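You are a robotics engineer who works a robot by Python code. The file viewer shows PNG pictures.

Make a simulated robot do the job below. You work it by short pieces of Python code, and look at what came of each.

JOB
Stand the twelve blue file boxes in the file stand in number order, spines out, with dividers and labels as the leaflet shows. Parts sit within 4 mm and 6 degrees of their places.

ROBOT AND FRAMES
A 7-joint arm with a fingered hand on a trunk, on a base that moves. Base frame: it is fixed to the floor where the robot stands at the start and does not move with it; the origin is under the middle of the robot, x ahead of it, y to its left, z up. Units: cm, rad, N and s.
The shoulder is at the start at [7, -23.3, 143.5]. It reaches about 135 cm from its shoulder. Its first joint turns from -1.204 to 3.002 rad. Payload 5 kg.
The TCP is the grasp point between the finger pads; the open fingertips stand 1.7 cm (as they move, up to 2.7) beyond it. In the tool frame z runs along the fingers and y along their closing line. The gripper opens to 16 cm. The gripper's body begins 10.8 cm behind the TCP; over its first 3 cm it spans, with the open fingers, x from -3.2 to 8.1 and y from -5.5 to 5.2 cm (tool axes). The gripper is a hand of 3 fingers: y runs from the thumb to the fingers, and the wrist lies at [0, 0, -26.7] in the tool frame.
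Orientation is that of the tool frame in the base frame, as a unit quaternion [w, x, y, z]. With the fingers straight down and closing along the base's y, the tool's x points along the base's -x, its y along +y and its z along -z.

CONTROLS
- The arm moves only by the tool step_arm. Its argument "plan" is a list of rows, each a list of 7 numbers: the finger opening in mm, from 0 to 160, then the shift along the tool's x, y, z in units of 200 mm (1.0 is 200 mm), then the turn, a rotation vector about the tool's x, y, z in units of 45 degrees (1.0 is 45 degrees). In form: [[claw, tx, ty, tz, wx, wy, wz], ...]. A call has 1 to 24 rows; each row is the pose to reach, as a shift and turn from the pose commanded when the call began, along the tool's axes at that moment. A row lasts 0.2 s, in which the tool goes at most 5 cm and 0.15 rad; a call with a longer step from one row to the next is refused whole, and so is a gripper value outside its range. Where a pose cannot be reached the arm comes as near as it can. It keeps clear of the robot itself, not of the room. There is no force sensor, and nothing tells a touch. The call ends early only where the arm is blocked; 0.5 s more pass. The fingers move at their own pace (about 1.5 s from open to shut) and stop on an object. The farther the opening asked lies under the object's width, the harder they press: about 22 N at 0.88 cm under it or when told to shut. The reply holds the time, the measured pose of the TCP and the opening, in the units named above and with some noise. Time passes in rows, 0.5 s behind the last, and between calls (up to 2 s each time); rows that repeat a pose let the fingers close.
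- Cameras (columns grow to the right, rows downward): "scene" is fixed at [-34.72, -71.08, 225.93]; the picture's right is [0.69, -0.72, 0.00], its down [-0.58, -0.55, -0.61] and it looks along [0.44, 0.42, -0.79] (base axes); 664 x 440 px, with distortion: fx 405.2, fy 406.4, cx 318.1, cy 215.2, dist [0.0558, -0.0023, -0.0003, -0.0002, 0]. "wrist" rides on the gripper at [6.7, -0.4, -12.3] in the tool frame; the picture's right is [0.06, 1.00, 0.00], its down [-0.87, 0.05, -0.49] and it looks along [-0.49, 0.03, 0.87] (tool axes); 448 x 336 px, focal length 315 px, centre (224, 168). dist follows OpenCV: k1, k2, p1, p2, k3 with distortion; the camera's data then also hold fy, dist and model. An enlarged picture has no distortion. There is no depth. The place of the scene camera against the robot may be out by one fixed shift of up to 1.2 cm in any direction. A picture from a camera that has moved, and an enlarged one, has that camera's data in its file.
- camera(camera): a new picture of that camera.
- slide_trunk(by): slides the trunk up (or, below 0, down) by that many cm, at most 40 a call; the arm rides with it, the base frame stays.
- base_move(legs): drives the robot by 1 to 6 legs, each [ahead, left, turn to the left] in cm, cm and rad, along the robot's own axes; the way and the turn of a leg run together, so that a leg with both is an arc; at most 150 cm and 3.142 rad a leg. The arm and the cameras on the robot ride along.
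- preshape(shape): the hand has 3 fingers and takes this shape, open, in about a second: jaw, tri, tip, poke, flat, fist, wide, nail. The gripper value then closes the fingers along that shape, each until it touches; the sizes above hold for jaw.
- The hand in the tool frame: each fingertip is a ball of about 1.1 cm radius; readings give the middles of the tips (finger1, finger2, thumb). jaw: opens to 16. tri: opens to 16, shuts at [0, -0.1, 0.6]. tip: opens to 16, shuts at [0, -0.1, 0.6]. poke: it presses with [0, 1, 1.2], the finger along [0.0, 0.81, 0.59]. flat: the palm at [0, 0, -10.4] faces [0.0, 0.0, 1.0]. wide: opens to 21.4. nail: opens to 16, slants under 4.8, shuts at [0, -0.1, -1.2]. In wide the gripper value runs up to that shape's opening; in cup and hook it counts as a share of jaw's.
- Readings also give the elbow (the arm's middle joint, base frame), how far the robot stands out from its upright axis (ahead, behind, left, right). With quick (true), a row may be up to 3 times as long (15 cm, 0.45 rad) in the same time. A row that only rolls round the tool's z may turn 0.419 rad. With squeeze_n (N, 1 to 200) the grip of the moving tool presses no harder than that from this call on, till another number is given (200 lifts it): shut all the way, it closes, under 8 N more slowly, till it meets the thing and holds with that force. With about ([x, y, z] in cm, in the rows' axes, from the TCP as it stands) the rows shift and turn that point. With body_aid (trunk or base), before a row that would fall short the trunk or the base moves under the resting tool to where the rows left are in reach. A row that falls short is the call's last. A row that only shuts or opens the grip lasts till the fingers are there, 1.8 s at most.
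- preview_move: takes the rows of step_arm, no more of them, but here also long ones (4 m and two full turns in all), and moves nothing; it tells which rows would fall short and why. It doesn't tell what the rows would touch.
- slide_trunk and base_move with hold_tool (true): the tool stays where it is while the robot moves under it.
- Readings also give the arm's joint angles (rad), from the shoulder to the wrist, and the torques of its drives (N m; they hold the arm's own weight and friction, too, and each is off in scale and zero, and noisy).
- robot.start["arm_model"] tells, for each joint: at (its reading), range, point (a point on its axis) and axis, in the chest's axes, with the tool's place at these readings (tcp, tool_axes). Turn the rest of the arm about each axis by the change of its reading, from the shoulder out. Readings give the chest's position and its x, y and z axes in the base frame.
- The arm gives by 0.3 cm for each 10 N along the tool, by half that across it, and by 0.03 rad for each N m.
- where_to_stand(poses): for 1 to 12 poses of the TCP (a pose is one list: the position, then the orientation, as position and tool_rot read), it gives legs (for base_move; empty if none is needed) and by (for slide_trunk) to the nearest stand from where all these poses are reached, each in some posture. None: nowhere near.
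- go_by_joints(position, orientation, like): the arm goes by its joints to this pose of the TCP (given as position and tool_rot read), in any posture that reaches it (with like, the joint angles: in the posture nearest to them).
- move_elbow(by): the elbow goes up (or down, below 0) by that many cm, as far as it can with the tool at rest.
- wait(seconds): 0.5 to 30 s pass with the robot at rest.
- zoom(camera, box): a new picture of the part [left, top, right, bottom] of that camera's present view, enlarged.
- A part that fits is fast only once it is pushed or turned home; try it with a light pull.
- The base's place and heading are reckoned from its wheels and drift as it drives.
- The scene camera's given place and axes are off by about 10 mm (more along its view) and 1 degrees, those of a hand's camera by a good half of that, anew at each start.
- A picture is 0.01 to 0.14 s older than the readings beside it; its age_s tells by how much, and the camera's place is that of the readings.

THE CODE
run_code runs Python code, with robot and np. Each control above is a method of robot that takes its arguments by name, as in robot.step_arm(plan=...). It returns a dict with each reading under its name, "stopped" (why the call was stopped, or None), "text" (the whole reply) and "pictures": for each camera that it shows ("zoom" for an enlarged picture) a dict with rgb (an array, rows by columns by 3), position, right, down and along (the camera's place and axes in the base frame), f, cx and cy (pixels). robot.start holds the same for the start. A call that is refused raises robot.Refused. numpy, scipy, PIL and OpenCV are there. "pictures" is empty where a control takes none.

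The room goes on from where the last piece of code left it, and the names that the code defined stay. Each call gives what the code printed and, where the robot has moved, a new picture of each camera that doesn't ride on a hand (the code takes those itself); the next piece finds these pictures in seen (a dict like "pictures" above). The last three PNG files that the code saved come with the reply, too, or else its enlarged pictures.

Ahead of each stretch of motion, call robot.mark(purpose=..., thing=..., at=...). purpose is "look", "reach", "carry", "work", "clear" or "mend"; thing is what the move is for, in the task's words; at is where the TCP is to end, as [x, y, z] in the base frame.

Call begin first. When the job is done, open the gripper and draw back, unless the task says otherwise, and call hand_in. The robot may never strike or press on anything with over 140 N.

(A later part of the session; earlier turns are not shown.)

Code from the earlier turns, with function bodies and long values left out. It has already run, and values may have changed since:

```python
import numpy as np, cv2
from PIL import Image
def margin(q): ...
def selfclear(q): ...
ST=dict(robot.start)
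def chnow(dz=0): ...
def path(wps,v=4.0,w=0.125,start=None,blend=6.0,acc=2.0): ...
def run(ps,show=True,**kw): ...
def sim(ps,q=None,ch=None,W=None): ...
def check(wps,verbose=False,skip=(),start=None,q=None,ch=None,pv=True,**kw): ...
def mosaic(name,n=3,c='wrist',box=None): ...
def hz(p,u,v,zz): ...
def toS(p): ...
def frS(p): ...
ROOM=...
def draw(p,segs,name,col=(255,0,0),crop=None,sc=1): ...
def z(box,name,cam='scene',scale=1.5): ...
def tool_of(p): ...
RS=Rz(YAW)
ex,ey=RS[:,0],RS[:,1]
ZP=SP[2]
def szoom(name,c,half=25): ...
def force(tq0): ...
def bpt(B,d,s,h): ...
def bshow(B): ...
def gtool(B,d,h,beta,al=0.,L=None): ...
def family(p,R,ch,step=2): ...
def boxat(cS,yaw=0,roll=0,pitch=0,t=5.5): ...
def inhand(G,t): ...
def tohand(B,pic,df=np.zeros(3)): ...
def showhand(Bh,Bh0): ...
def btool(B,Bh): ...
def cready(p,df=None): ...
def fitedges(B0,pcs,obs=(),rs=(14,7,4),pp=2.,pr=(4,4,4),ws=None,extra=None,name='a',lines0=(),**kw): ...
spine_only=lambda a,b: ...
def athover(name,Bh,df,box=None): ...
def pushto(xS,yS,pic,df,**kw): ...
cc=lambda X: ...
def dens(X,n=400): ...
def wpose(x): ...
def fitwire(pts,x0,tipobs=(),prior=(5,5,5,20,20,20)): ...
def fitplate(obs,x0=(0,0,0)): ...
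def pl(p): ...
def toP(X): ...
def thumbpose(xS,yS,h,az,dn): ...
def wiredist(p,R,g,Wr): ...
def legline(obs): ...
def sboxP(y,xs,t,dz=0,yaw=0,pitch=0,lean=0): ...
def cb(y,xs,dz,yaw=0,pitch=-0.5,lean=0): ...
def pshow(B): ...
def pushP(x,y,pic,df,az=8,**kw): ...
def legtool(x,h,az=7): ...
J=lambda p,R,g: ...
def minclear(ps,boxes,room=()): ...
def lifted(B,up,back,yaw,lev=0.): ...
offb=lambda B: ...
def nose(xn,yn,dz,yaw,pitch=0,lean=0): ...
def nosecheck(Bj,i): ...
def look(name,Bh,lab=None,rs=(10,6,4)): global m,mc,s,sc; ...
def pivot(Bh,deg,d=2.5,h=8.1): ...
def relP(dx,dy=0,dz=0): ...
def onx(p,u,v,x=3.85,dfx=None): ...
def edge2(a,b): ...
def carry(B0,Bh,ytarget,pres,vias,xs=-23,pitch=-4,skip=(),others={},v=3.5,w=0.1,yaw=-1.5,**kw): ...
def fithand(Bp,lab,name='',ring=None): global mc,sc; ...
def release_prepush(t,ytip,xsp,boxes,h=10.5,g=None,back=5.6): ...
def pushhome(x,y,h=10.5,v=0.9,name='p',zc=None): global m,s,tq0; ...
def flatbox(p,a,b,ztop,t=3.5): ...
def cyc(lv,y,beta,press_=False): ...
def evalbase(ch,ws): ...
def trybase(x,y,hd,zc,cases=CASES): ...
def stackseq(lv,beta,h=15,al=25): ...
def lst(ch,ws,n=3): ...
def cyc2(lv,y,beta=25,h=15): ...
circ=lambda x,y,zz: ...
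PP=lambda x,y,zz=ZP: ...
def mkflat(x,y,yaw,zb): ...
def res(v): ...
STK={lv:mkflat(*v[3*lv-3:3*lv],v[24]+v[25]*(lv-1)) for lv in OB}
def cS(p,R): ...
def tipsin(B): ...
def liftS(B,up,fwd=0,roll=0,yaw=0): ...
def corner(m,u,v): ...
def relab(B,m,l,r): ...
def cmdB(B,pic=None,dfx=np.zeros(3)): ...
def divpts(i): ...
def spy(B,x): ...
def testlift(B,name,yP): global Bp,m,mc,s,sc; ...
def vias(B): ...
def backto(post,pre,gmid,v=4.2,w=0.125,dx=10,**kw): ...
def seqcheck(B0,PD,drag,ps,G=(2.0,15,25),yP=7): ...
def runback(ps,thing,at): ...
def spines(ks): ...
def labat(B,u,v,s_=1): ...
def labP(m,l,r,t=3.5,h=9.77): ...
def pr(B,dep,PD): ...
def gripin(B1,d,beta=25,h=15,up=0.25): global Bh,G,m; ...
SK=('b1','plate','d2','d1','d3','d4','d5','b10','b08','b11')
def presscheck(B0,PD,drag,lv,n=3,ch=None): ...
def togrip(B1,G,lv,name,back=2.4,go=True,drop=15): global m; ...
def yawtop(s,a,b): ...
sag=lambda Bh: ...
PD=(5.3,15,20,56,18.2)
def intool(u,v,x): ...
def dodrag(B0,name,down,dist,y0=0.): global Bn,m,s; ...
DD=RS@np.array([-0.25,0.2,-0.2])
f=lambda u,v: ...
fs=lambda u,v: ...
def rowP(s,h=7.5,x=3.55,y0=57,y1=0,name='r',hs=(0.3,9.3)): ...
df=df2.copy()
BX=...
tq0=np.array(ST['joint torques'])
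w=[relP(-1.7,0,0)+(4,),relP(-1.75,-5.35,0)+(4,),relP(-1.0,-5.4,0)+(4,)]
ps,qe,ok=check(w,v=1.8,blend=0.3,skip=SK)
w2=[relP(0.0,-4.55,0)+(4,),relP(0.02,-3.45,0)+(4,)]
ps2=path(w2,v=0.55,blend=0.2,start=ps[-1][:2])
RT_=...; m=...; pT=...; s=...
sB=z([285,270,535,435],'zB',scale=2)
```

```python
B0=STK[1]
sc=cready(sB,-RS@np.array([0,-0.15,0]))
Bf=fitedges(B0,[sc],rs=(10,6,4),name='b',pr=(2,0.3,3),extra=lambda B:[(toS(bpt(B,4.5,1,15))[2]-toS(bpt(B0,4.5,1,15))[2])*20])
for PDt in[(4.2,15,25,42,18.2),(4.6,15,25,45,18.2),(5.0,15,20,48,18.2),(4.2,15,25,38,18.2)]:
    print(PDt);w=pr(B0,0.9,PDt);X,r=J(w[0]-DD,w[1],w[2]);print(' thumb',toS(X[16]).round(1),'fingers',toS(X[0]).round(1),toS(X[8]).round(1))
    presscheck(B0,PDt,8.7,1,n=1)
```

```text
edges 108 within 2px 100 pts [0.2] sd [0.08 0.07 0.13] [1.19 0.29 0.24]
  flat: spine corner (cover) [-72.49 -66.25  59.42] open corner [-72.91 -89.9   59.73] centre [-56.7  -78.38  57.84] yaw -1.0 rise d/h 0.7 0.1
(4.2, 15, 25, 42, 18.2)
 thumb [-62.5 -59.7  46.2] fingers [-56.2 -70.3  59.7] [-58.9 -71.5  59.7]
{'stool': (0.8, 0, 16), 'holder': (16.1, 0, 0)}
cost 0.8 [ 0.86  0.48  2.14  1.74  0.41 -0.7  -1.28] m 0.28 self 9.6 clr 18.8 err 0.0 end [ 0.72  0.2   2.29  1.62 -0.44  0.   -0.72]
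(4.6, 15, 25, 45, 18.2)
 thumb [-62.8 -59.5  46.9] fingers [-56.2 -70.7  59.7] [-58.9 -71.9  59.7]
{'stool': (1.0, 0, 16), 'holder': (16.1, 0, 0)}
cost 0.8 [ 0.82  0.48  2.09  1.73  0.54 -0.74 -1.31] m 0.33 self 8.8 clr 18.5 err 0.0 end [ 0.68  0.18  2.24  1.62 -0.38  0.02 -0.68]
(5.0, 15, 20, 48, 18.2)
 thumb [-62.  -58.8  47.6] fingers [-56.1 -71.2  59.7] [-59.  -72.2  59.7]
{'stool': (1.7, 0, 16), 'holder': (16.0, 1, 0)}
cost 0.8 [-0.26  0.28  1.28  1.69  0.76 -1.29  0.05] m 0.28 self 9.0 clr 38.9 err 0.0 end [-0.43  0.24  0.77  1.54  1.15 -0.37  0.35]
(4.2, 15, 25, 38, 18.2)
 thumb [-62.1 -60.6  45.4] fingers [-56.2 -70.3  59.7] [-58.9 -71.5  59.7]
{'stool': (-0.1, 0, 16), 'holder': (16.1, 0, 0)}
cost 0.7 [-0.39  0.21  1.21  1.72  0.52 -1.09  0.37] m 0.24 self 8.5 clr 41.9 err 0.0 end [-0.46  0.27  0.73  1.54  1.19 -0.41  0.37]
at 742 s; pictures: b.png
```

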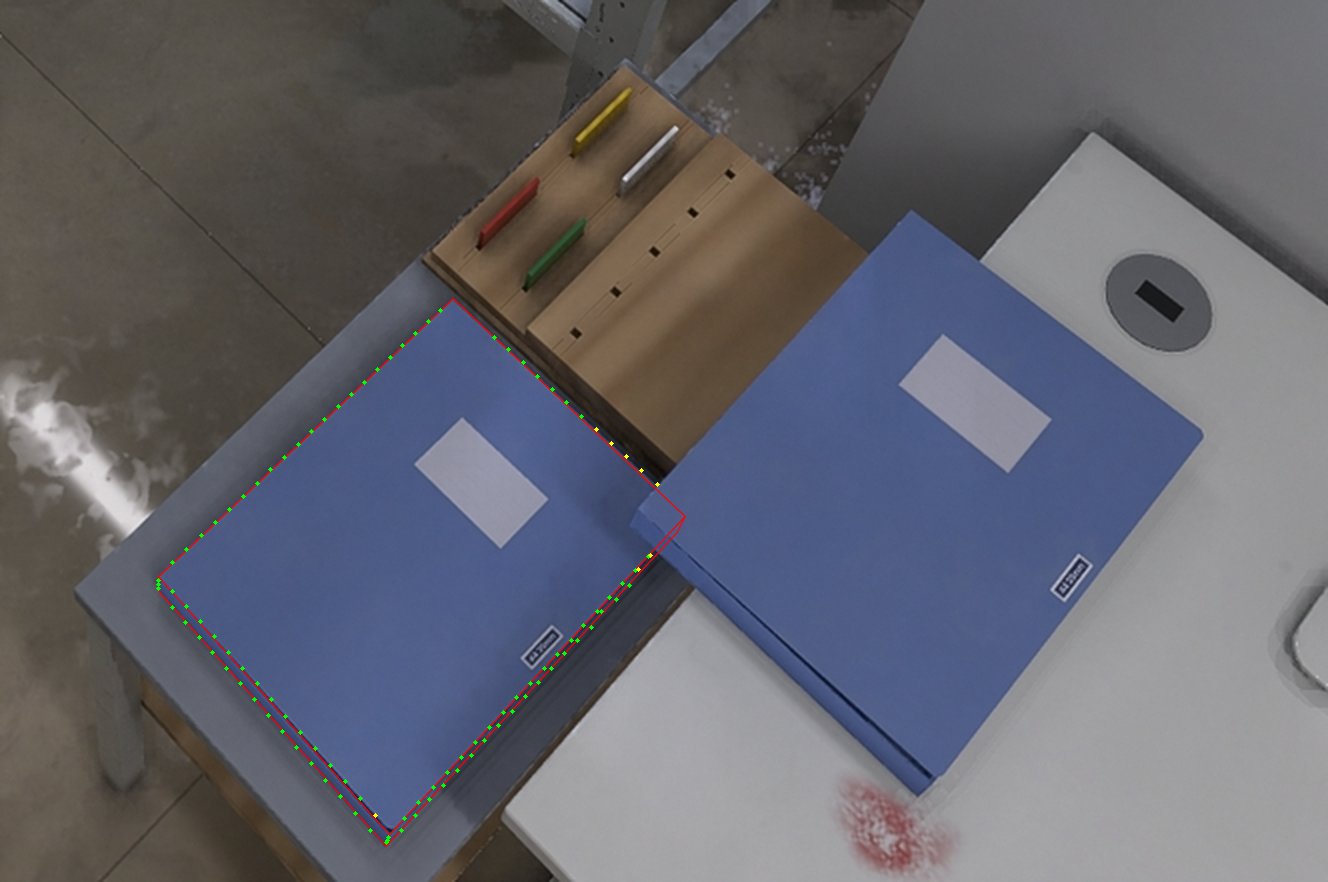

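```python
PD=(5.0,15,20,48,18.2);B0=mkflat(-72.48,-66.33,-1.05,59.45-1.75) if 0 else STK[1]
a=pr(B0,-2.0,PD);a0=(a[0]+ey*5+[0,0,5.5],a[1],a[2])
pre=[relP(-2.0,0,0.3)+(4,),relP(-9,0,2.5)+(20,)]
ps,ok=backto([a0,a],pre,110,qgoal=np.array([-0.26,0.28,1.28,1.69,0.76,-1.29,0.05]),wg=0.6)
print(minclear([(p-DD,R,g) for p,R,g in ps[-14:]],{1:B0},('stool','holder','desk','b12')))
_=seqcheck(B0,PD,8.7,ps,G=(1.6,15,25),yP=15.5)
```

```text
cost 2.3 margin 0.32 self 10.6 clr 4.1 err 0.1 qend [-0.29  0.28  1.27  1.7   0.71 -1.3   0.13]
  via [-27.  -7.  83.] az -23 dn 15 y_z 0.30
rows 31 min self 10.7 margin 0.31 err 0.000 clr 10 mid 14 qend [-0.31  0.28  1.26  1.7   0.67 -1.31  0.18]
every row is in reach
{1: (2.0, 13, 0), 'stool': (1.7, 13, 16), 'holder': (15.8, 8, 0), 'desk': (22.1, 13, 8), 'b12': (20.6, 13, 0)}
1.7
0 [ 14. -37.  56.] [-0.3   0.27  1.27  1.68  0.66 -1.29  0.19] e 0.00 self 10.5 elb [-31.   8.  64.] clr 23 holder 14
3 [ 14. -28.  54.] [-0.41  0.27  1.01  1.77  0.92 -1.36  0.23] e 0.00 self 10.4 elb [-35.   5.  66.] clr 26 holder 14
6 [ 15. -29.  57.] [-0.55  0.32  0.75  1.75  1.18 -1.01  0.3 ] e 0.00 self 11.2 elb [-38.  -0.  69.] clr 29 holder 14
9 [ 17. -30.  58.] [-0.53  0.35  0.59  1.54  1.33 -0.53  0.41] e 0.00 self 11.7 elb [-36.  -0.  69.] clr 29 holder 14
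12 [ 18. -24.  65.] [-0.54  0.36  0.55  1.7   1.43 -0.47  0.25] e 0.00 self 11.7 elb [-37.  -0.  69.] clr 32 holder 14
15 [ 23. -18.  73.] [-0.7   0.4   0.55  1.92  1.22 -0.48  0.62] e 0.00 self 12.6 elb [-40.  -6.  74.] clr 36 holder 14
18 [ 28. -12.  80.] [-0.84  0.48  0.58  2.02  1.02 -0.36  1.05] e 0.00 self 14.1 elb [-41. -12.  80.] clr 38 holder 14
21 [33. -4. 87.] [-0.81  0.55  0.57  2.06  0.95 -0.29  1.27] e 0.00 self 15.6 elb [-36. -13.  81.] clr 42 holder 14
24 [38.  5. 91.] [-0.65  0.62  0.5   2.1   0.93 -0.34  1.31] e 0.00 self 16.7 elb [-29. -10.  77.] clr 49 holder 14
27 [43. 15. 96.] [-0.43  0.67  0.39  2.09  0.92 -0.36  1.37] e 0.00 self 17.5 elb [-20.  -6.  75.] clr 44 green 12
30 [ 48.  24. 101.] [-0.18  0.69  0.24  2.03  0.89 -0.36  1.45] e 0.00 self 17.8 elb [-12.   1.  73.] clr 37 green 12
33 [ 54.  34. 106.] [ 0.08  0.67  0.1   1.93  0.85 -0.31  1.56] e 0.00 self 17.2 elb [-4.  9. 72.] clr 30 green 12
36 [ 61.  41. 109.] [ 0.3   0.64  0.02  1.74  0.78 -0.23  1.69] e 0.00 self 16.5 elb [ 2. 17. 73.] clr 29 green 12
39 [ 72.  39. 108.] [ 0.47  0.65 -0.01  1.42  0.68 -0.1   1.83] e 0.00 self 16.8 elb [ 8. 21. 77.] clr 18 mid 14
42 [ 80.  38. 107.] [ 0.61  0.65 -0.03  1.16  0.62  0.03  1.9 ] e 0.00 self 17.0 elb [12. 24. 81.] clr 10 mid 14
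42 [ 80.  38. 107.] [ 0.61  0.65 -0.03  1.16  0.62  0.03  1.9 ] e 0.00 self 17.0 elb [12. 24. 81.] clr 10 mid 14
rows 43 min self 10.0 margin 0.03 err 0.000 clr 10 mid 14 qend [ 0.61  0.65 -0.03  1.16  0.62  0.03  1.9 ]
at 742 s; pictures: scene
```

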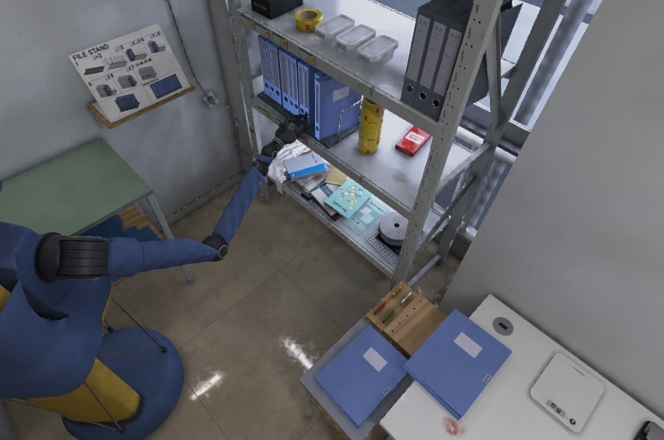

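```python
print([j['range'] for j in robot.start['arm_model']['joints']] if 'joints' in robot.start['arm_model'] else robot.start['arm_model'])
def seq2(q,G=(1.6,15,25),yP=15.5,drag=8.7):
    B=(B0[0]+ey*drag,B0[1],3.5);gp,gR=gtool(B,*G);Bh_=inhand(G,3.5)
    wps=[pr(B0,0.9,PD),pr(B,0.9,PD),pr(B,-1,PD),(gp+ey*3.8,gR,50),(gp,gR,46),btool(liftS(B,3.5,0.3,-4),Bh_),btool(liftS(B,11,3,-4),Bh_),btool(boxat([-39,-34,90],-36,50,t=3.5),Bh_),btool(sboxP(yP,-23,3.5,2.6,0,-6.5),Bh_),btool(sboxP(yP,0,3.5,0.5,0,-7),Bh_)]
    ps_=path(wps,start=a[:2],v=4,w=0.15,blend=1);S_=sim(ps_,q,chnow());Q=np.array([x[0] for x in S_])
    print(q.round(2),'max q5 %.2f min q6 %.2f self %.1f margin %.2f'%(Q[:,4].max(),Q[:,5].min(),min(selfclear(x) for x in Q),min(margin(x) for x in Q)),Q[-1].round(2))
Qf=family(a[0],a[1],chnow())
for q in Qf:
    if -0.6<q[0]<0.1 and q[2]>0.8 and q[1]>0:seq2(q)
```

```text
{'at': [-0.20228, 2.09527, 0.12339, 2.08741, -1.21388, 0.38467, 0.67422], 'range': [[-1.15192, 2.96706], [-0.40143, 2.56563], [-2.56563, 2.56563], [0.03491, 2.51327], [-1.46608, 1.46608], [-2.00713, 2.00713], [-3.00197, 3.00197]], 'point': [[6.63, -13.7, 0.15], [6.63, -22.5, 0.2], [8.31, -37.03, 8.55], [15.96, -70.72, 27.69], [52.71, -53.1, 15.33], [54.95, -55.96, 6.64], [54.97, -56.02, 1.14]], 'axis': [[0.0, -1.0, 0.0057], [-0.9801, 0.0012, 0.1984], [0.0993, -0.8628, 0.4957], [0.0498, 0.5019, 0.8635], [0.5772, -0.72, 0.3852], [0.7811, 0.6244, -0.0034], [0.0041, -0.0106, -0.9999]], 'slides': [False, False, False, False, False, False, False], 'tcp': [55.06, -56.24, -20.03], 'tool_axes': [[-1.0, -0.0001, -0.0041], [-0.0001, 0.9999, -0.0106], [0.0041, -0.0106, -0.9999]]}
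[-0.06  0.28  1.4   1.67  0.93 -1.18 -0.33] max q5 1.12 min q6 -1.16 self 4.3 margin 0.29 [0.69 0.35 0.51 1.21 0.14 0.18 1.41]
[-0.26  0.28  1.28  1.69  0.76 -1.29  0.05] max q5 1.28 min q6 -1.32 self 9.2 margin 0.19 [0.62 0.57 0.12 1.18 0.5  0.09 1.77]
[-0.39  0.28  1.24  1.71  0.48 -1.34  0.43] max q5 1.47 min q6 -1.39 self 10.2 margin 0.00 [ 0.62  0.67 -0.08  1.16  0.65  0.01  1.93]
[-0.49  0.29  1.23  1.72  0.17 -1.36  0.81] max q5 1.47 min q6 -2.01 self 10.7 margin 0.00 [-1.15  2.19  0.39  1.11  1.15 -1.21  3.  ]
[-0.57  0.32  1.23  1.72 -0.16 -1.36  1.18] max q5 1.47 min q6 -2.01 self 11.3 margin 0.00 [-1.15  2.19  0.39  1.11  1.15 -1.21  3.  ]
at 742 s; pictures: none, as the robot has not moved
```

```python
ps,ok=backto([a0,a],pre,110,qgoal=np.array([-0.22,0.28,1.3,1.69,0.8,-1.27,-0.04]),wg=2.5)
c=minclear([(p-DD,R,g) for p,R,g in ps[-14:]],{1:B0},('stool','holder','desk','b12'))
qe=sim(ps,None,chnow())[-1][0];seq2(qe)
c2=minclear([(p+df,R,g) for p,R,g in ps[1:10]],BX,('mid','plate'))
```

```text
cost 2.3 margin 0.20 self 10.6 clr 4.1 err 0.1 qend [-0.23  0.28  1.3   1.69  0.8  -1.27 -0.02]
  via [-31. -12.  81.] az -28 dn 15 y_z 0.37
rows 31 min self 10.7 margin 0.20 err 0.000 clr 10 mid 14 qend [-0.26  0.28  1.28  1.69  0.76 -1.28  0.05]
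every row is in reach
{1: (2.0, 13, 0), 'stool': (1.7, 13, 16), 'holder': (16.1, 8, 0), 'desk': (22.1, 13, 8), 'b12': (20.6, 13, 0)}
[-0.26  0.28  1.28  1.69  0.76 -1.28  0.05] max q5 1.27 min q6 -1.32 self 9.1 margin 0.19 [0.62 0.56 0.12 1.18 0.5  0.09 1.77]
{3: (16.6, 0, 18), 4: (10.6, 0, 18), 5: (7.9, 0, 16), 6: (5.5, 0, 16), 7: (4.0, 0, 8), 8: (2.7, 0, 8), 10: (5.9, 0, 10), 11: (6.6, 0, 12), 'mid': (3.4, 0, 11), 'plate': (2.5, 0, 8)}
at 742 s; pictures: scene
```

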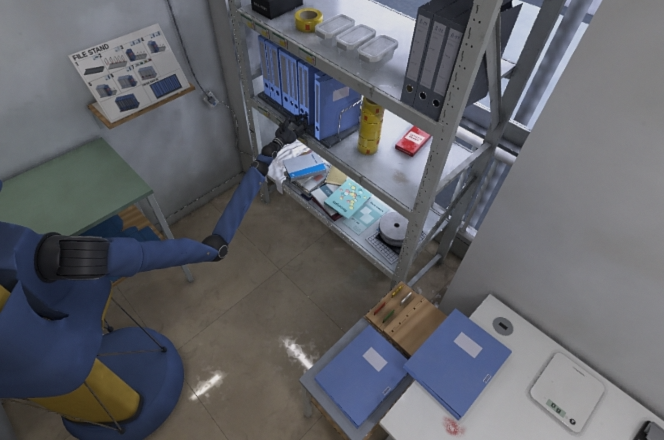

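```python
robot.mark(purpose='clear',thing='file box A-08',at=list(map(float,ps[6][0])))
if ok:
    runback(ps,'file box A-09',a[0]);m=mosaic('a');tipsin(B0);draw(m,[[bpt(B0,0,s_,h) for s_,h in((-1,0),(-1,32),(1,32),(1,0),(-1,0))]],'a')
    sA=z([250,50,370,150],'zA',scale=2)
```

```text
t 749.6 pos [ 13.82 -36.9   56.77] err [ 0.14 -0.36  0.02] [-0.27 -0.06  0.05] open 15.64 elbow [-30.0, 8.01, 63.88] q [-0.27  0.28  1.27  1.71  0.78 -1.29  0.05]
cmd-tool [-0.21  0.25 -0.02] [0.06 0.05 0.13]
  tip S [-56.27 -71.26  62.33] in box (d,left,h) [ 4.54 -4.58 16.29]
  tip S [-59.14 -72.19  62.4 ] in box (d,left,h) [ 5.52 -4.66 13.44]
  tip S [-61.98 -58.86  50.25] in box (d,left,h) [-7.76  7.49 10.35]
at 750 s; pictures: scene, a.png, zA.png
```

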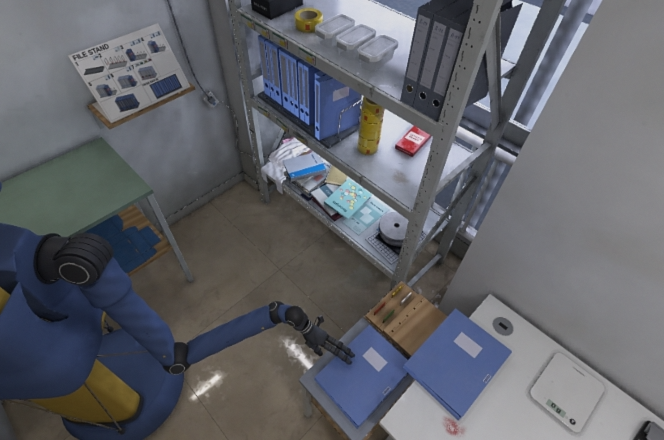

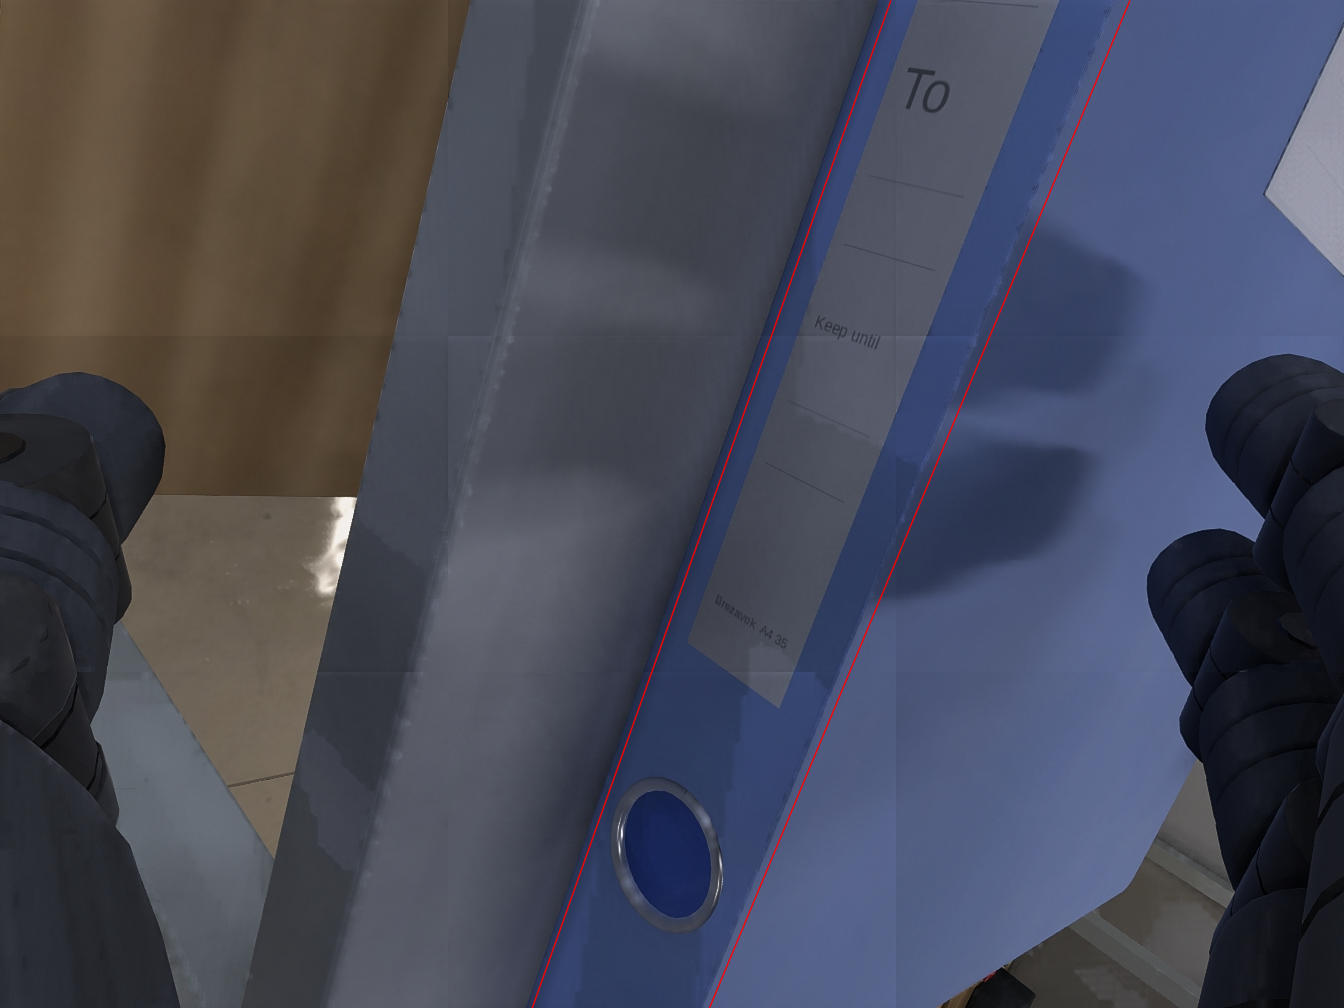

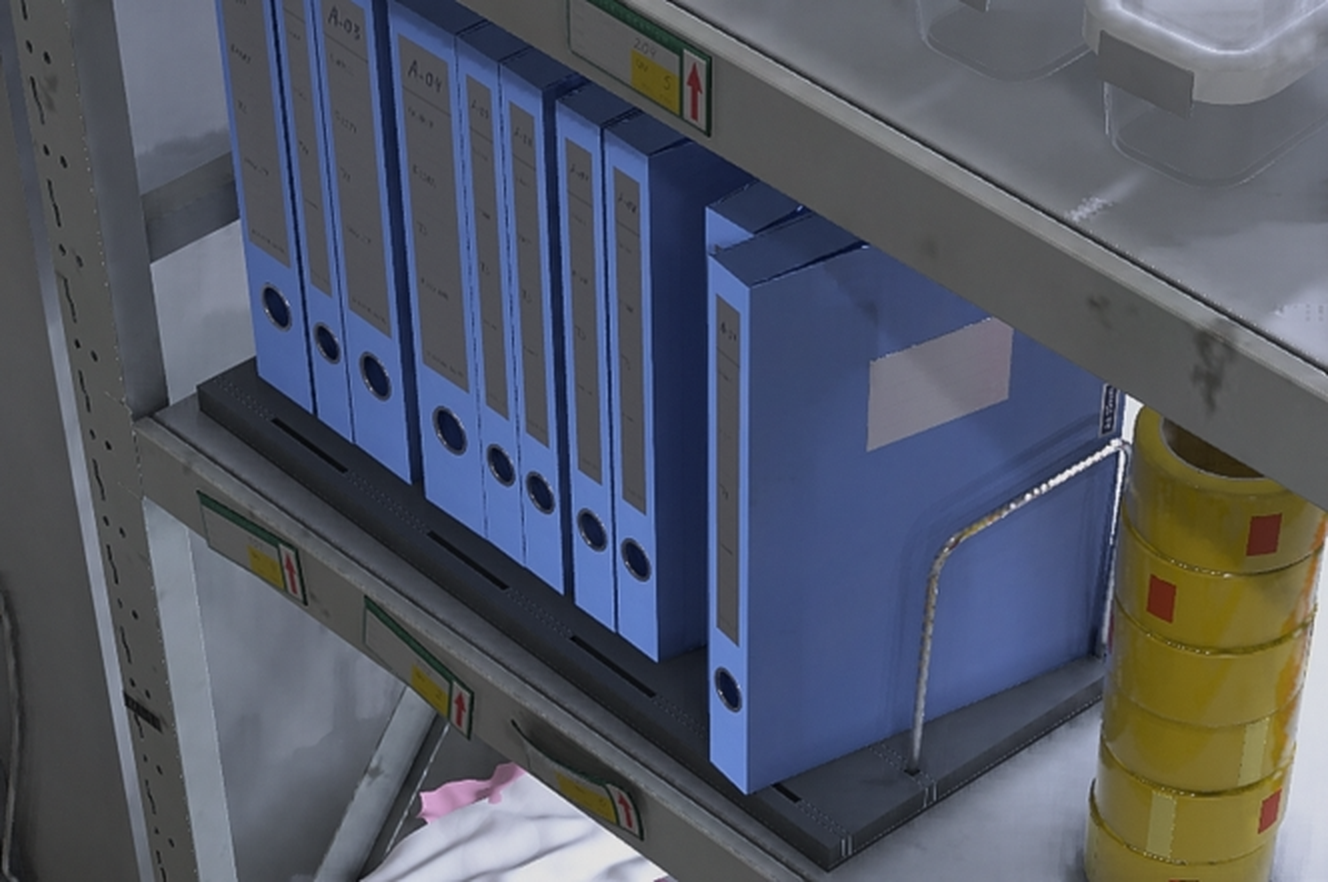

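```python
print('stool edge',[toS(hz(m,u,v,55.75)) for u,v in[(585,0),(452,530),(328,1005)]])
Bw=relab(B0,m,(688,642),(780,709));bshow(Bw)
tq0=np.array(ST['joint torques'])
B1=dodrag(B0,'A-09',2.7,8.8);bshow(B1)
```

```text
stool edge [array([-54.25, -61.7 ,  55.75]), array([-60.93, -61.79,  55.75]), array([-69.18, -61.82,  55.75])]
res [-0.1  0.2  0.1 -0.1] sd [0.04 0.08 0.05] [0.05 0.05 0.05]
  flat: spine corner (cover) [-72.56 -66.48  59.26] open corner [-73.01 -90.13  59.27] centre [-56.79 -78.6   57.52] yaw -1.1 rise d/h 0.0 0.0
  flat: spine corner (cover) [-72.56 -66.48  59.26] open corner [-73.01 -90.13  59.27] centre [-56.79 -78.6   57.52] yaw -1.1 rise d/h 0.0 0.0
t 753.1 pos [ 14.63 -28.13  54.51] err [ 0.2  -0.36  0.46] [-1.18 -0.66 -0.25] open 15.84 elbow [-33.81, 6.53, 64.41] q [-0.37  0.27  1.02  1.78  1.06 -1.31  0.07]
[-2.11  3.26 -9.77] [[1.52, 9.08, 0.56], [-1.51, 9.07, 0.59], [0.03, -9.15, 0.51]]
edges 88 within 2px 88 pts [0.] sd [0.05 0.05 0.1 ] [0.72 0.28 0.17]
  flat: spine corner (cover) [-72.52 -57.84  59.64] open corner [-72.78 -81.48  59.06] centre [-56.65 -69.79  57.56] yaw -0.6 rise d/h -1.4 -0.1
  flat: spine corner (cover) [-72.52 -57.8   59.49] open corner [-72.78 -81.45  59.49] centre [-56.65 -69.8   57.74] yaw -0.6 rise d/h 0.0 0.0
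at 753 s; pictures: scene, zS.png, b.png, a.png
```

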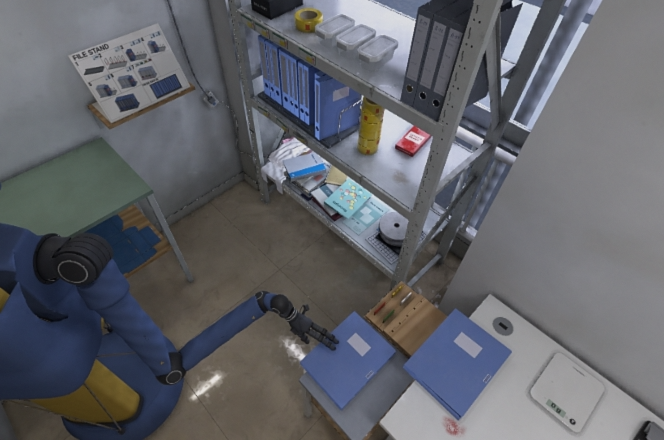

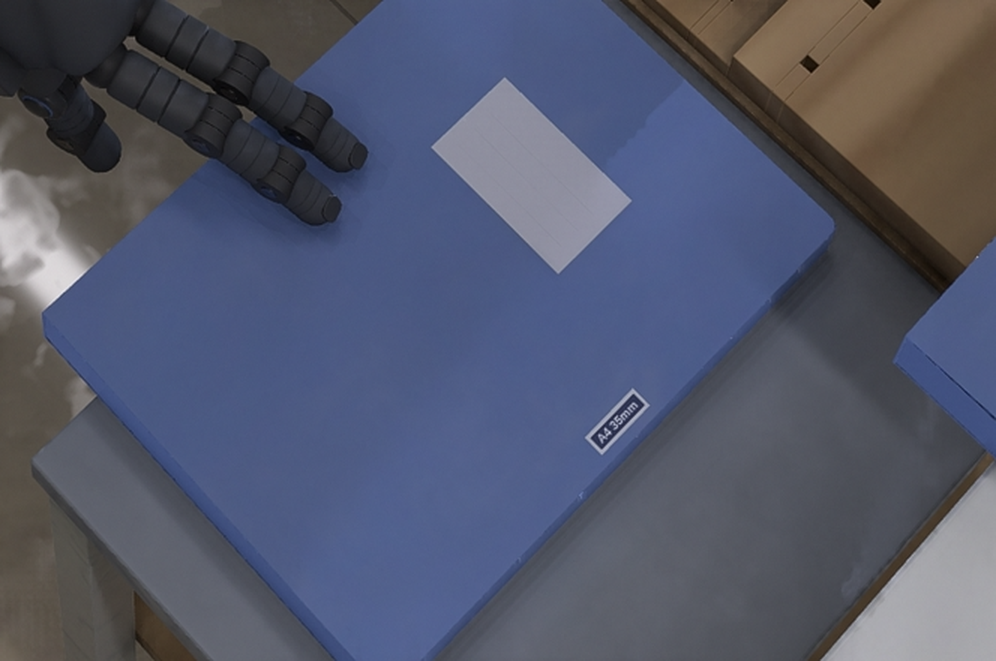

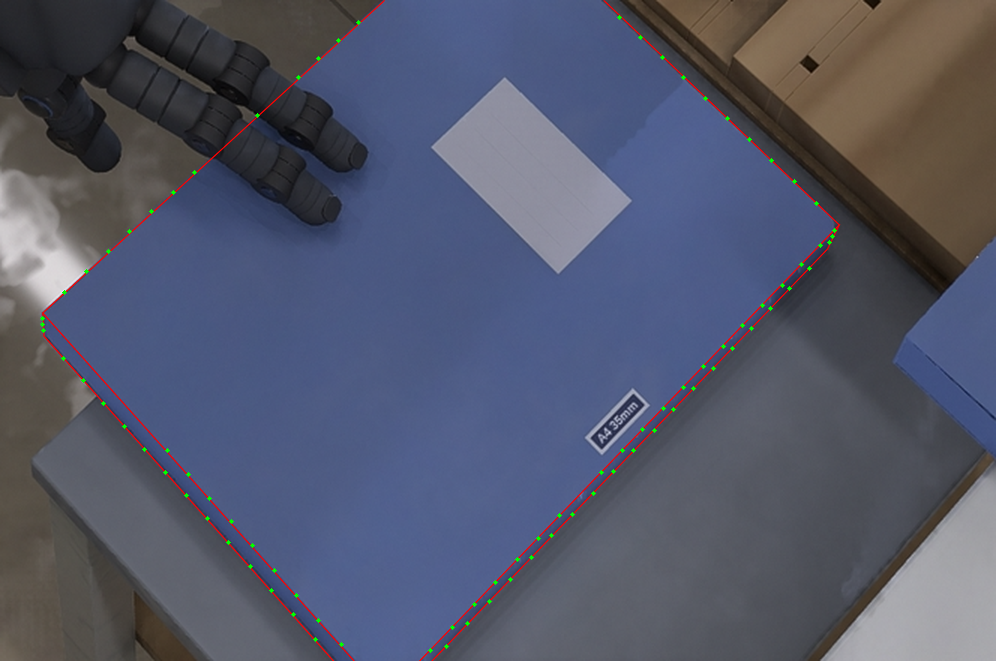

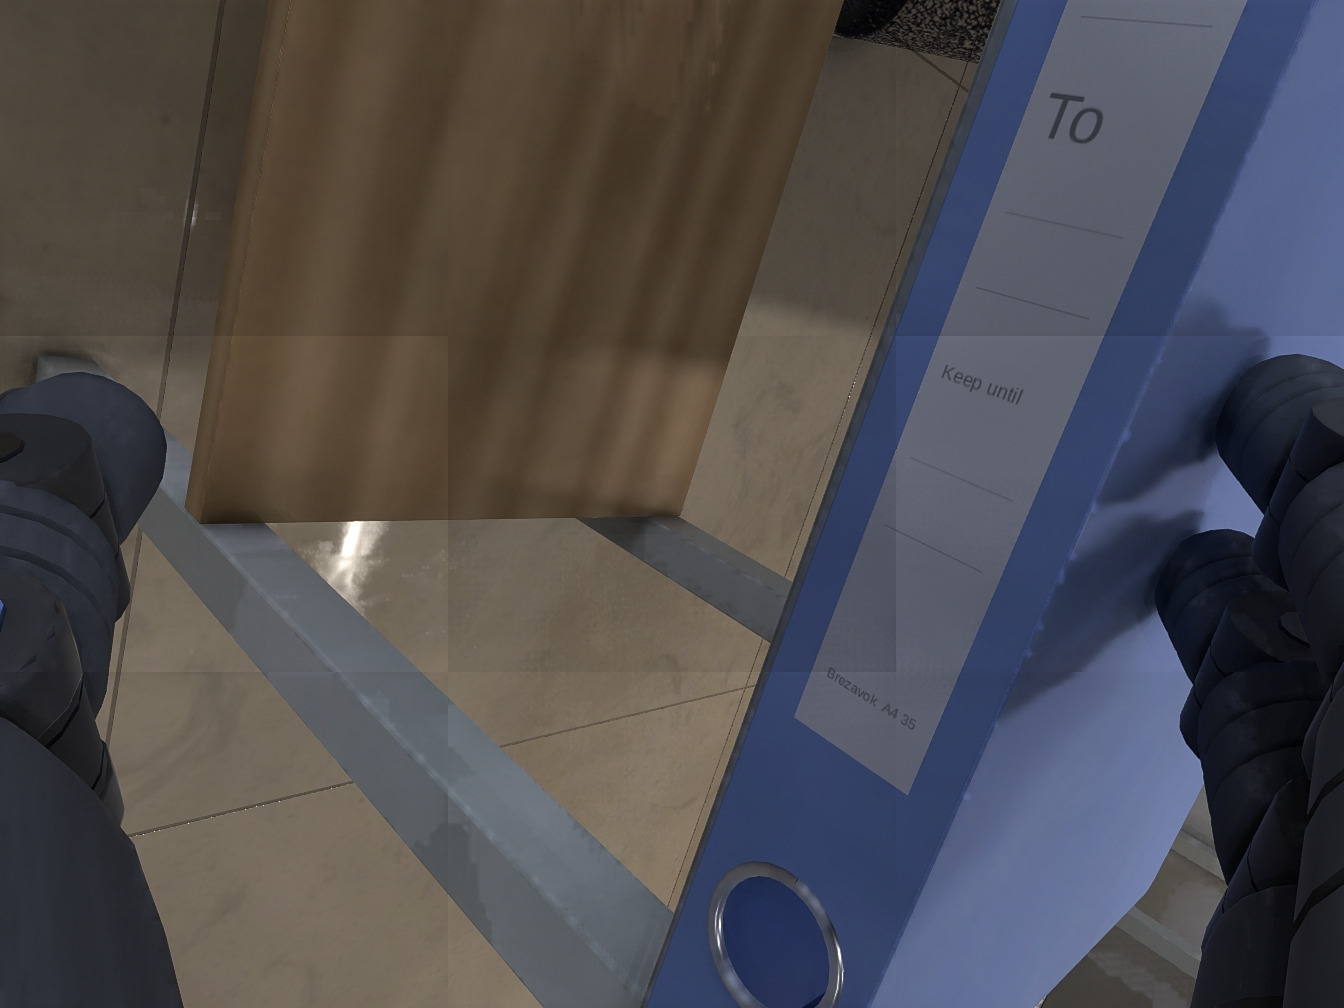

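```python
B1=mkflat(-72.58,-57.9,-0.6,55.8)
G=(1.45,15,25)
ps=togrip(B1,G,1,'A-09',back=3.4)
```

```text
rows 13 min self 9.5 margin 0.20 err 0.000 clr 42 b12 14 qend [-0.45  0.26  0.67  1.57  1.26 -0.4   0.33]
every row is in reach
{'top': (1.1, 10, 8), 'stool': (4.4, 10, 16)}
t 756.2 pos [ 16.72 -27.68  57.5 ] err [ 0.18 -0.25  0.  ] [0.13 0.19 0.07] open 4.44 elbow [-37.62, 5.86, 64.88] q [-0.44  0.24  0.7   1.6   1.24 -0.39  0.31]
cmd-tool [-0.26  0.11 -0.19] [-0.09 -0.07 -0.14]
  tip S [-56.27 -55.52  60.58] in box (d,left,h) [-2.55 -3.03 16.28]
  tip S [-58.9  -56.76  60.79] in box (d,left,h) [-1.28 -3.24 13.67]
  tip S [-57.63 -55.87  54.29] in box (d,left,h) [-2.18  3.26 14.93]
at 756 s; pictures: scene, a.png
```

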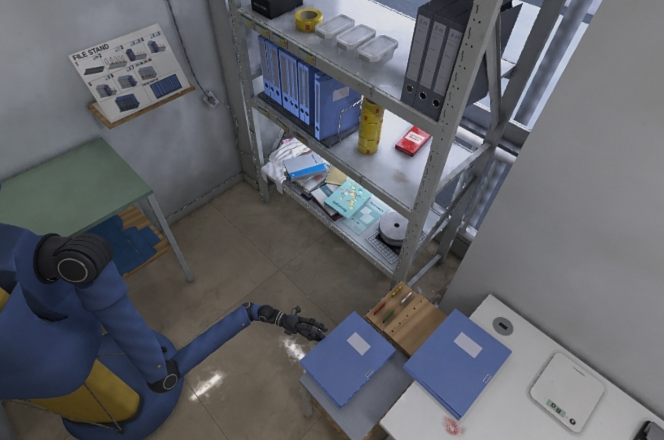

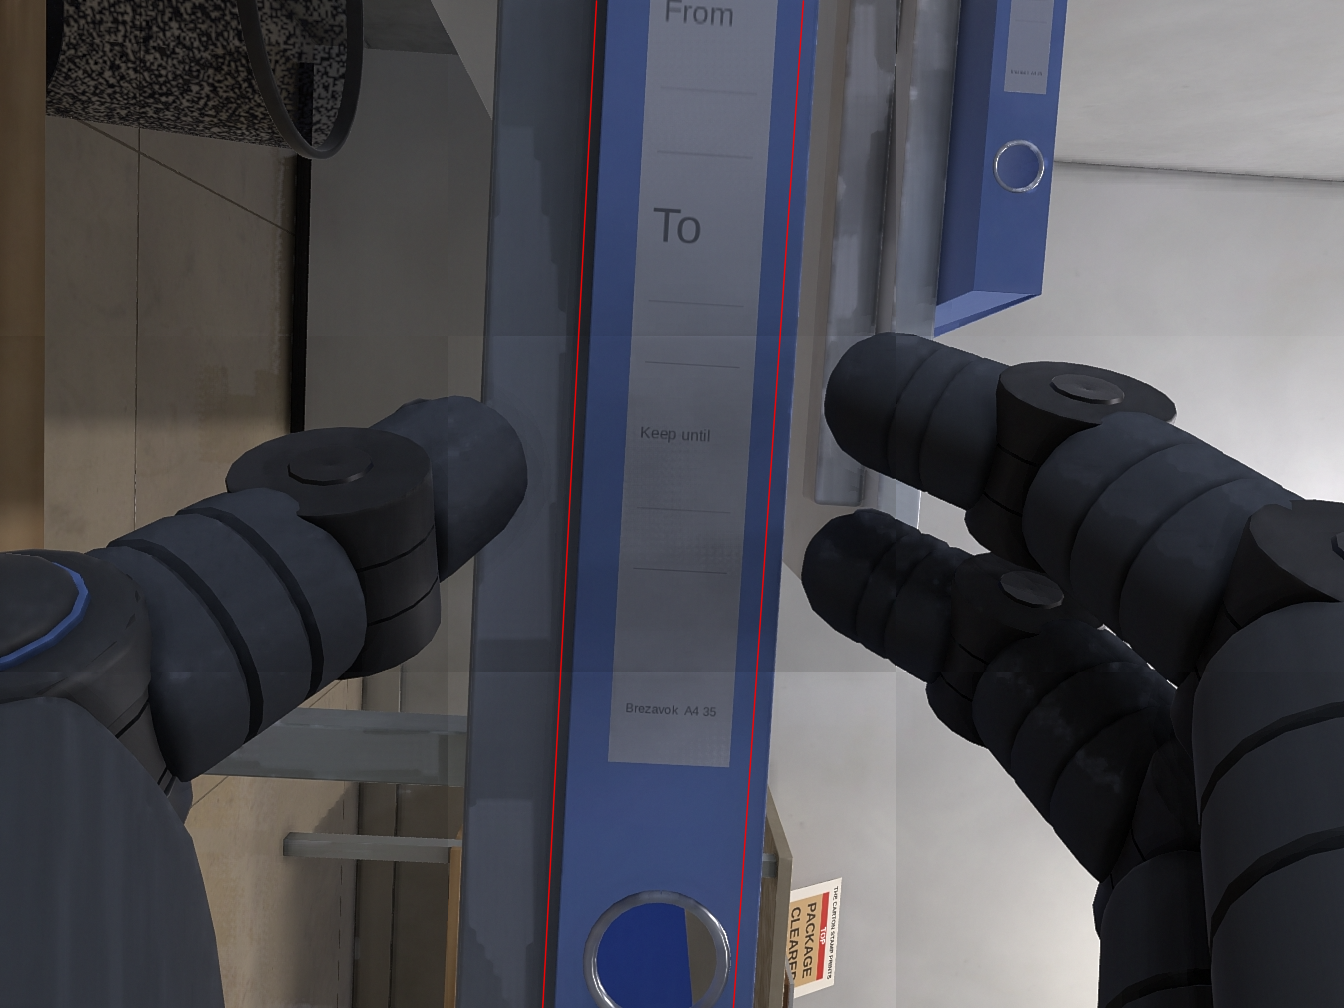

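```python
B1=relab(B1,m,(609,761),(729,767))
robot.mark(purpose='reach',thing='file box A-09',at=list(map(float,gtool(B1,*G)[0])))
gripin(B1,1.45,25,15,up=0.1)
```

```text
res [ 0.  -0.3 -0.   0.3] sd [0.04 0.09 0.01] [0.05 0.05 0.05]
  flat: spine corner (cover) [-72.51 -57.56  59.56] open corner [-72.76 -81.21  59.56] centre [-56.64 -69.55  57.81] yaw -0.6 rise d/h -0.0 -0.0
t 758.6 pos [ 16.58 -31.01  57.86] err [ 0.26 -0.44  0.15] [-0.05 -0.12  0.37] open 3.2 elbow [-37.71, 4.49, 65.79] q [-0.46  0.26  0.73  1.56  1.2  -0.39  0.36]
cmd-tool [-0.27  0.34 -0.05] [-0.01  0.13 -0.24]
  tip S [-56.14 -58.81  60.15] in box (d,left,h) [ 1.08 -2.34 16.38]
  tip S [-58.9  -60.11  60.29] in box (d,left,h) [ 2.41 -2.48 13.63]
  tip S [-57.58 -59.29  54.97] in box (d,left,h) [ 1.57  2.83 14.95]
3.2 [[1.5, 2.38, 0.59], [-1.55, 2.53, 0.63], [-0.02, -2.79, 0.42]]
  in hand: turn about box axes (d,left,up) [-0.21  0.1   0.06] TCP in box [ 1.18  0.05 14.78]
at 759 s; pictures: scene, a.png
```

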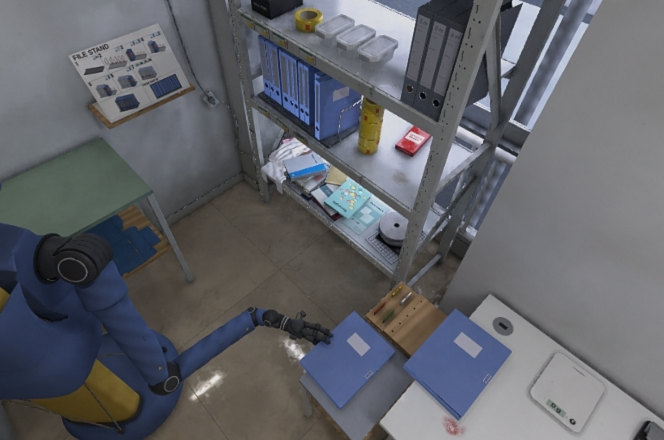

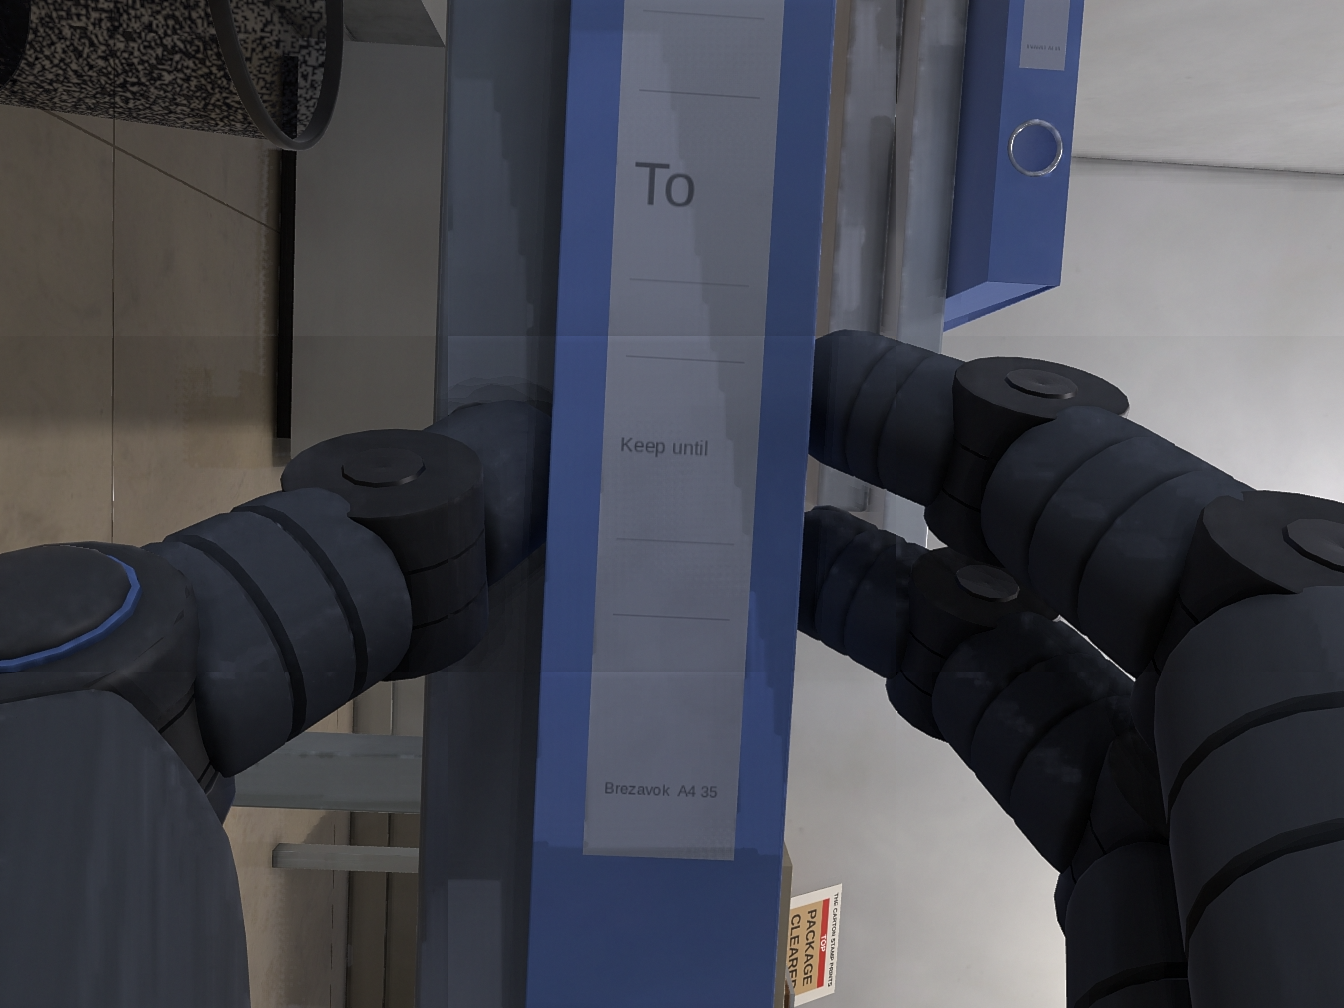

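```python
B1=relab(B1,m,(584,854),(734,860));Bh=tohand(B1,m);showhand(Bh,inhand(G,3.5))
ROOM['stack']=([-73.2,-91,0],[-40.4,-66.3,55.9])
ps,ok=carry(B1,Bh,15.2,[liftS(B1,3.5,0.3,-4),liftS(B1,11,3,-4)],[boxat([-39,-34,90],-36,50,t=3.5)],xs=-24.0,pitch=-6.8,yaw=0.5,v=3.6,w=0.1,qgoal=np.array([0.25,0.5,0.15,1.8,0.6,-0.2,1.55]),wg=0.3,skip=('stack','stool','holder'))
Q=np.array([x[0] for x in sim(ps,None,chnow())]);print(Q[:,4].max(),Q[:,3].min())
```

```text
res [ 0.  -0.1 -0.   0.1] sd [0.03 0.06 0.01] [0.05 0.05 0.05]
  flat: spine corner (cover) [-72.57 -57.62  59.37] open corner [-72.82 -81.27  59.37] centre [-56.69 -69.61  57.62] yaw -0.6 rise d/h -0.0 -0.0
  in hand: turn about box axes (d,left,up) [-0.21  0.1   0.06] TCP in box [ 1.12 -0.14 14.84]
cost 2.3 margin 0.17 self 10.1 clr 2.5 err 0.0 qend [ 0.26  0.52  0.12  1.84  0.69 -0.2   1.59]
  via [-47. -29.  94.] az -37 dn -17 y_z 0.74
rows 31 min self 9.9 margin 0.18 err 0.000 clr 15 stool 14 qend [ 0.26  0.51  0.13  1.84  0.68 -0.2   1.58]
every row is in reach
[(2.6, 'b11', 26), (2.6, 'holder', 0), (3.0, 'b08', 28), (3.2, 'b10', 28), (3.4, 'upper', 28)]
1.2838968178032133 1.5559065545538922
at 759 s; pictures: scene
```

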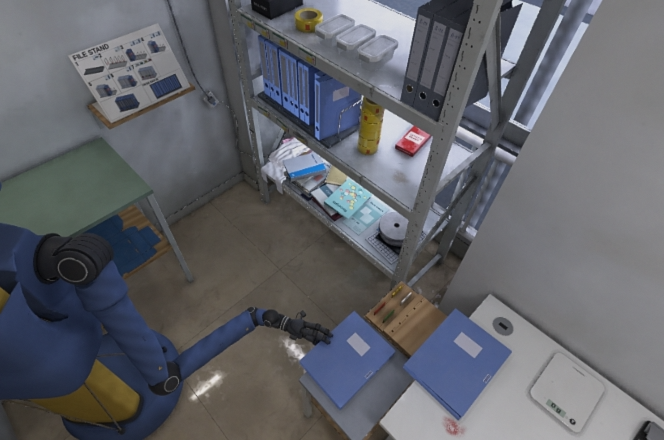

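```python
robot.mark(purpose='carry',thing='file box A-09',at=list(map(float,ps[-1][0])))
if ok:
    run(ps);Bh0=Bh;Bh=pivot(Bh,7,1.5,15);df=RS@np.array([-0.08,-0.28,0.21])
    m,s,Bp=athover('a',Bh,df);pshow(Bp)
```

```text
t 766.4 pos [ 56.38  40.52 109.48] err [ 0.05 -0.18  0.04] [-0.46  0.2   0.14] open 3.17 elbow [-2.81, 22.25, 67.74] q [ 0.26  0.46  0.19  1.88  0.61 -0.2   1.53]
  upright: spine foot [-25.78  15.45  94.95] back foot [-2.13 15.06 94.77] yaw -0.94 nose-down 0.44 lean-left 0.43
  plate frame: spine foot [-26.12  14.57  94.95] back foot [-2.48 14.83 94.77] yaw 0.63 nose-down 0.44 lean-left 0.43
at 766 s; pictures: scene, a.png, zA.png
```

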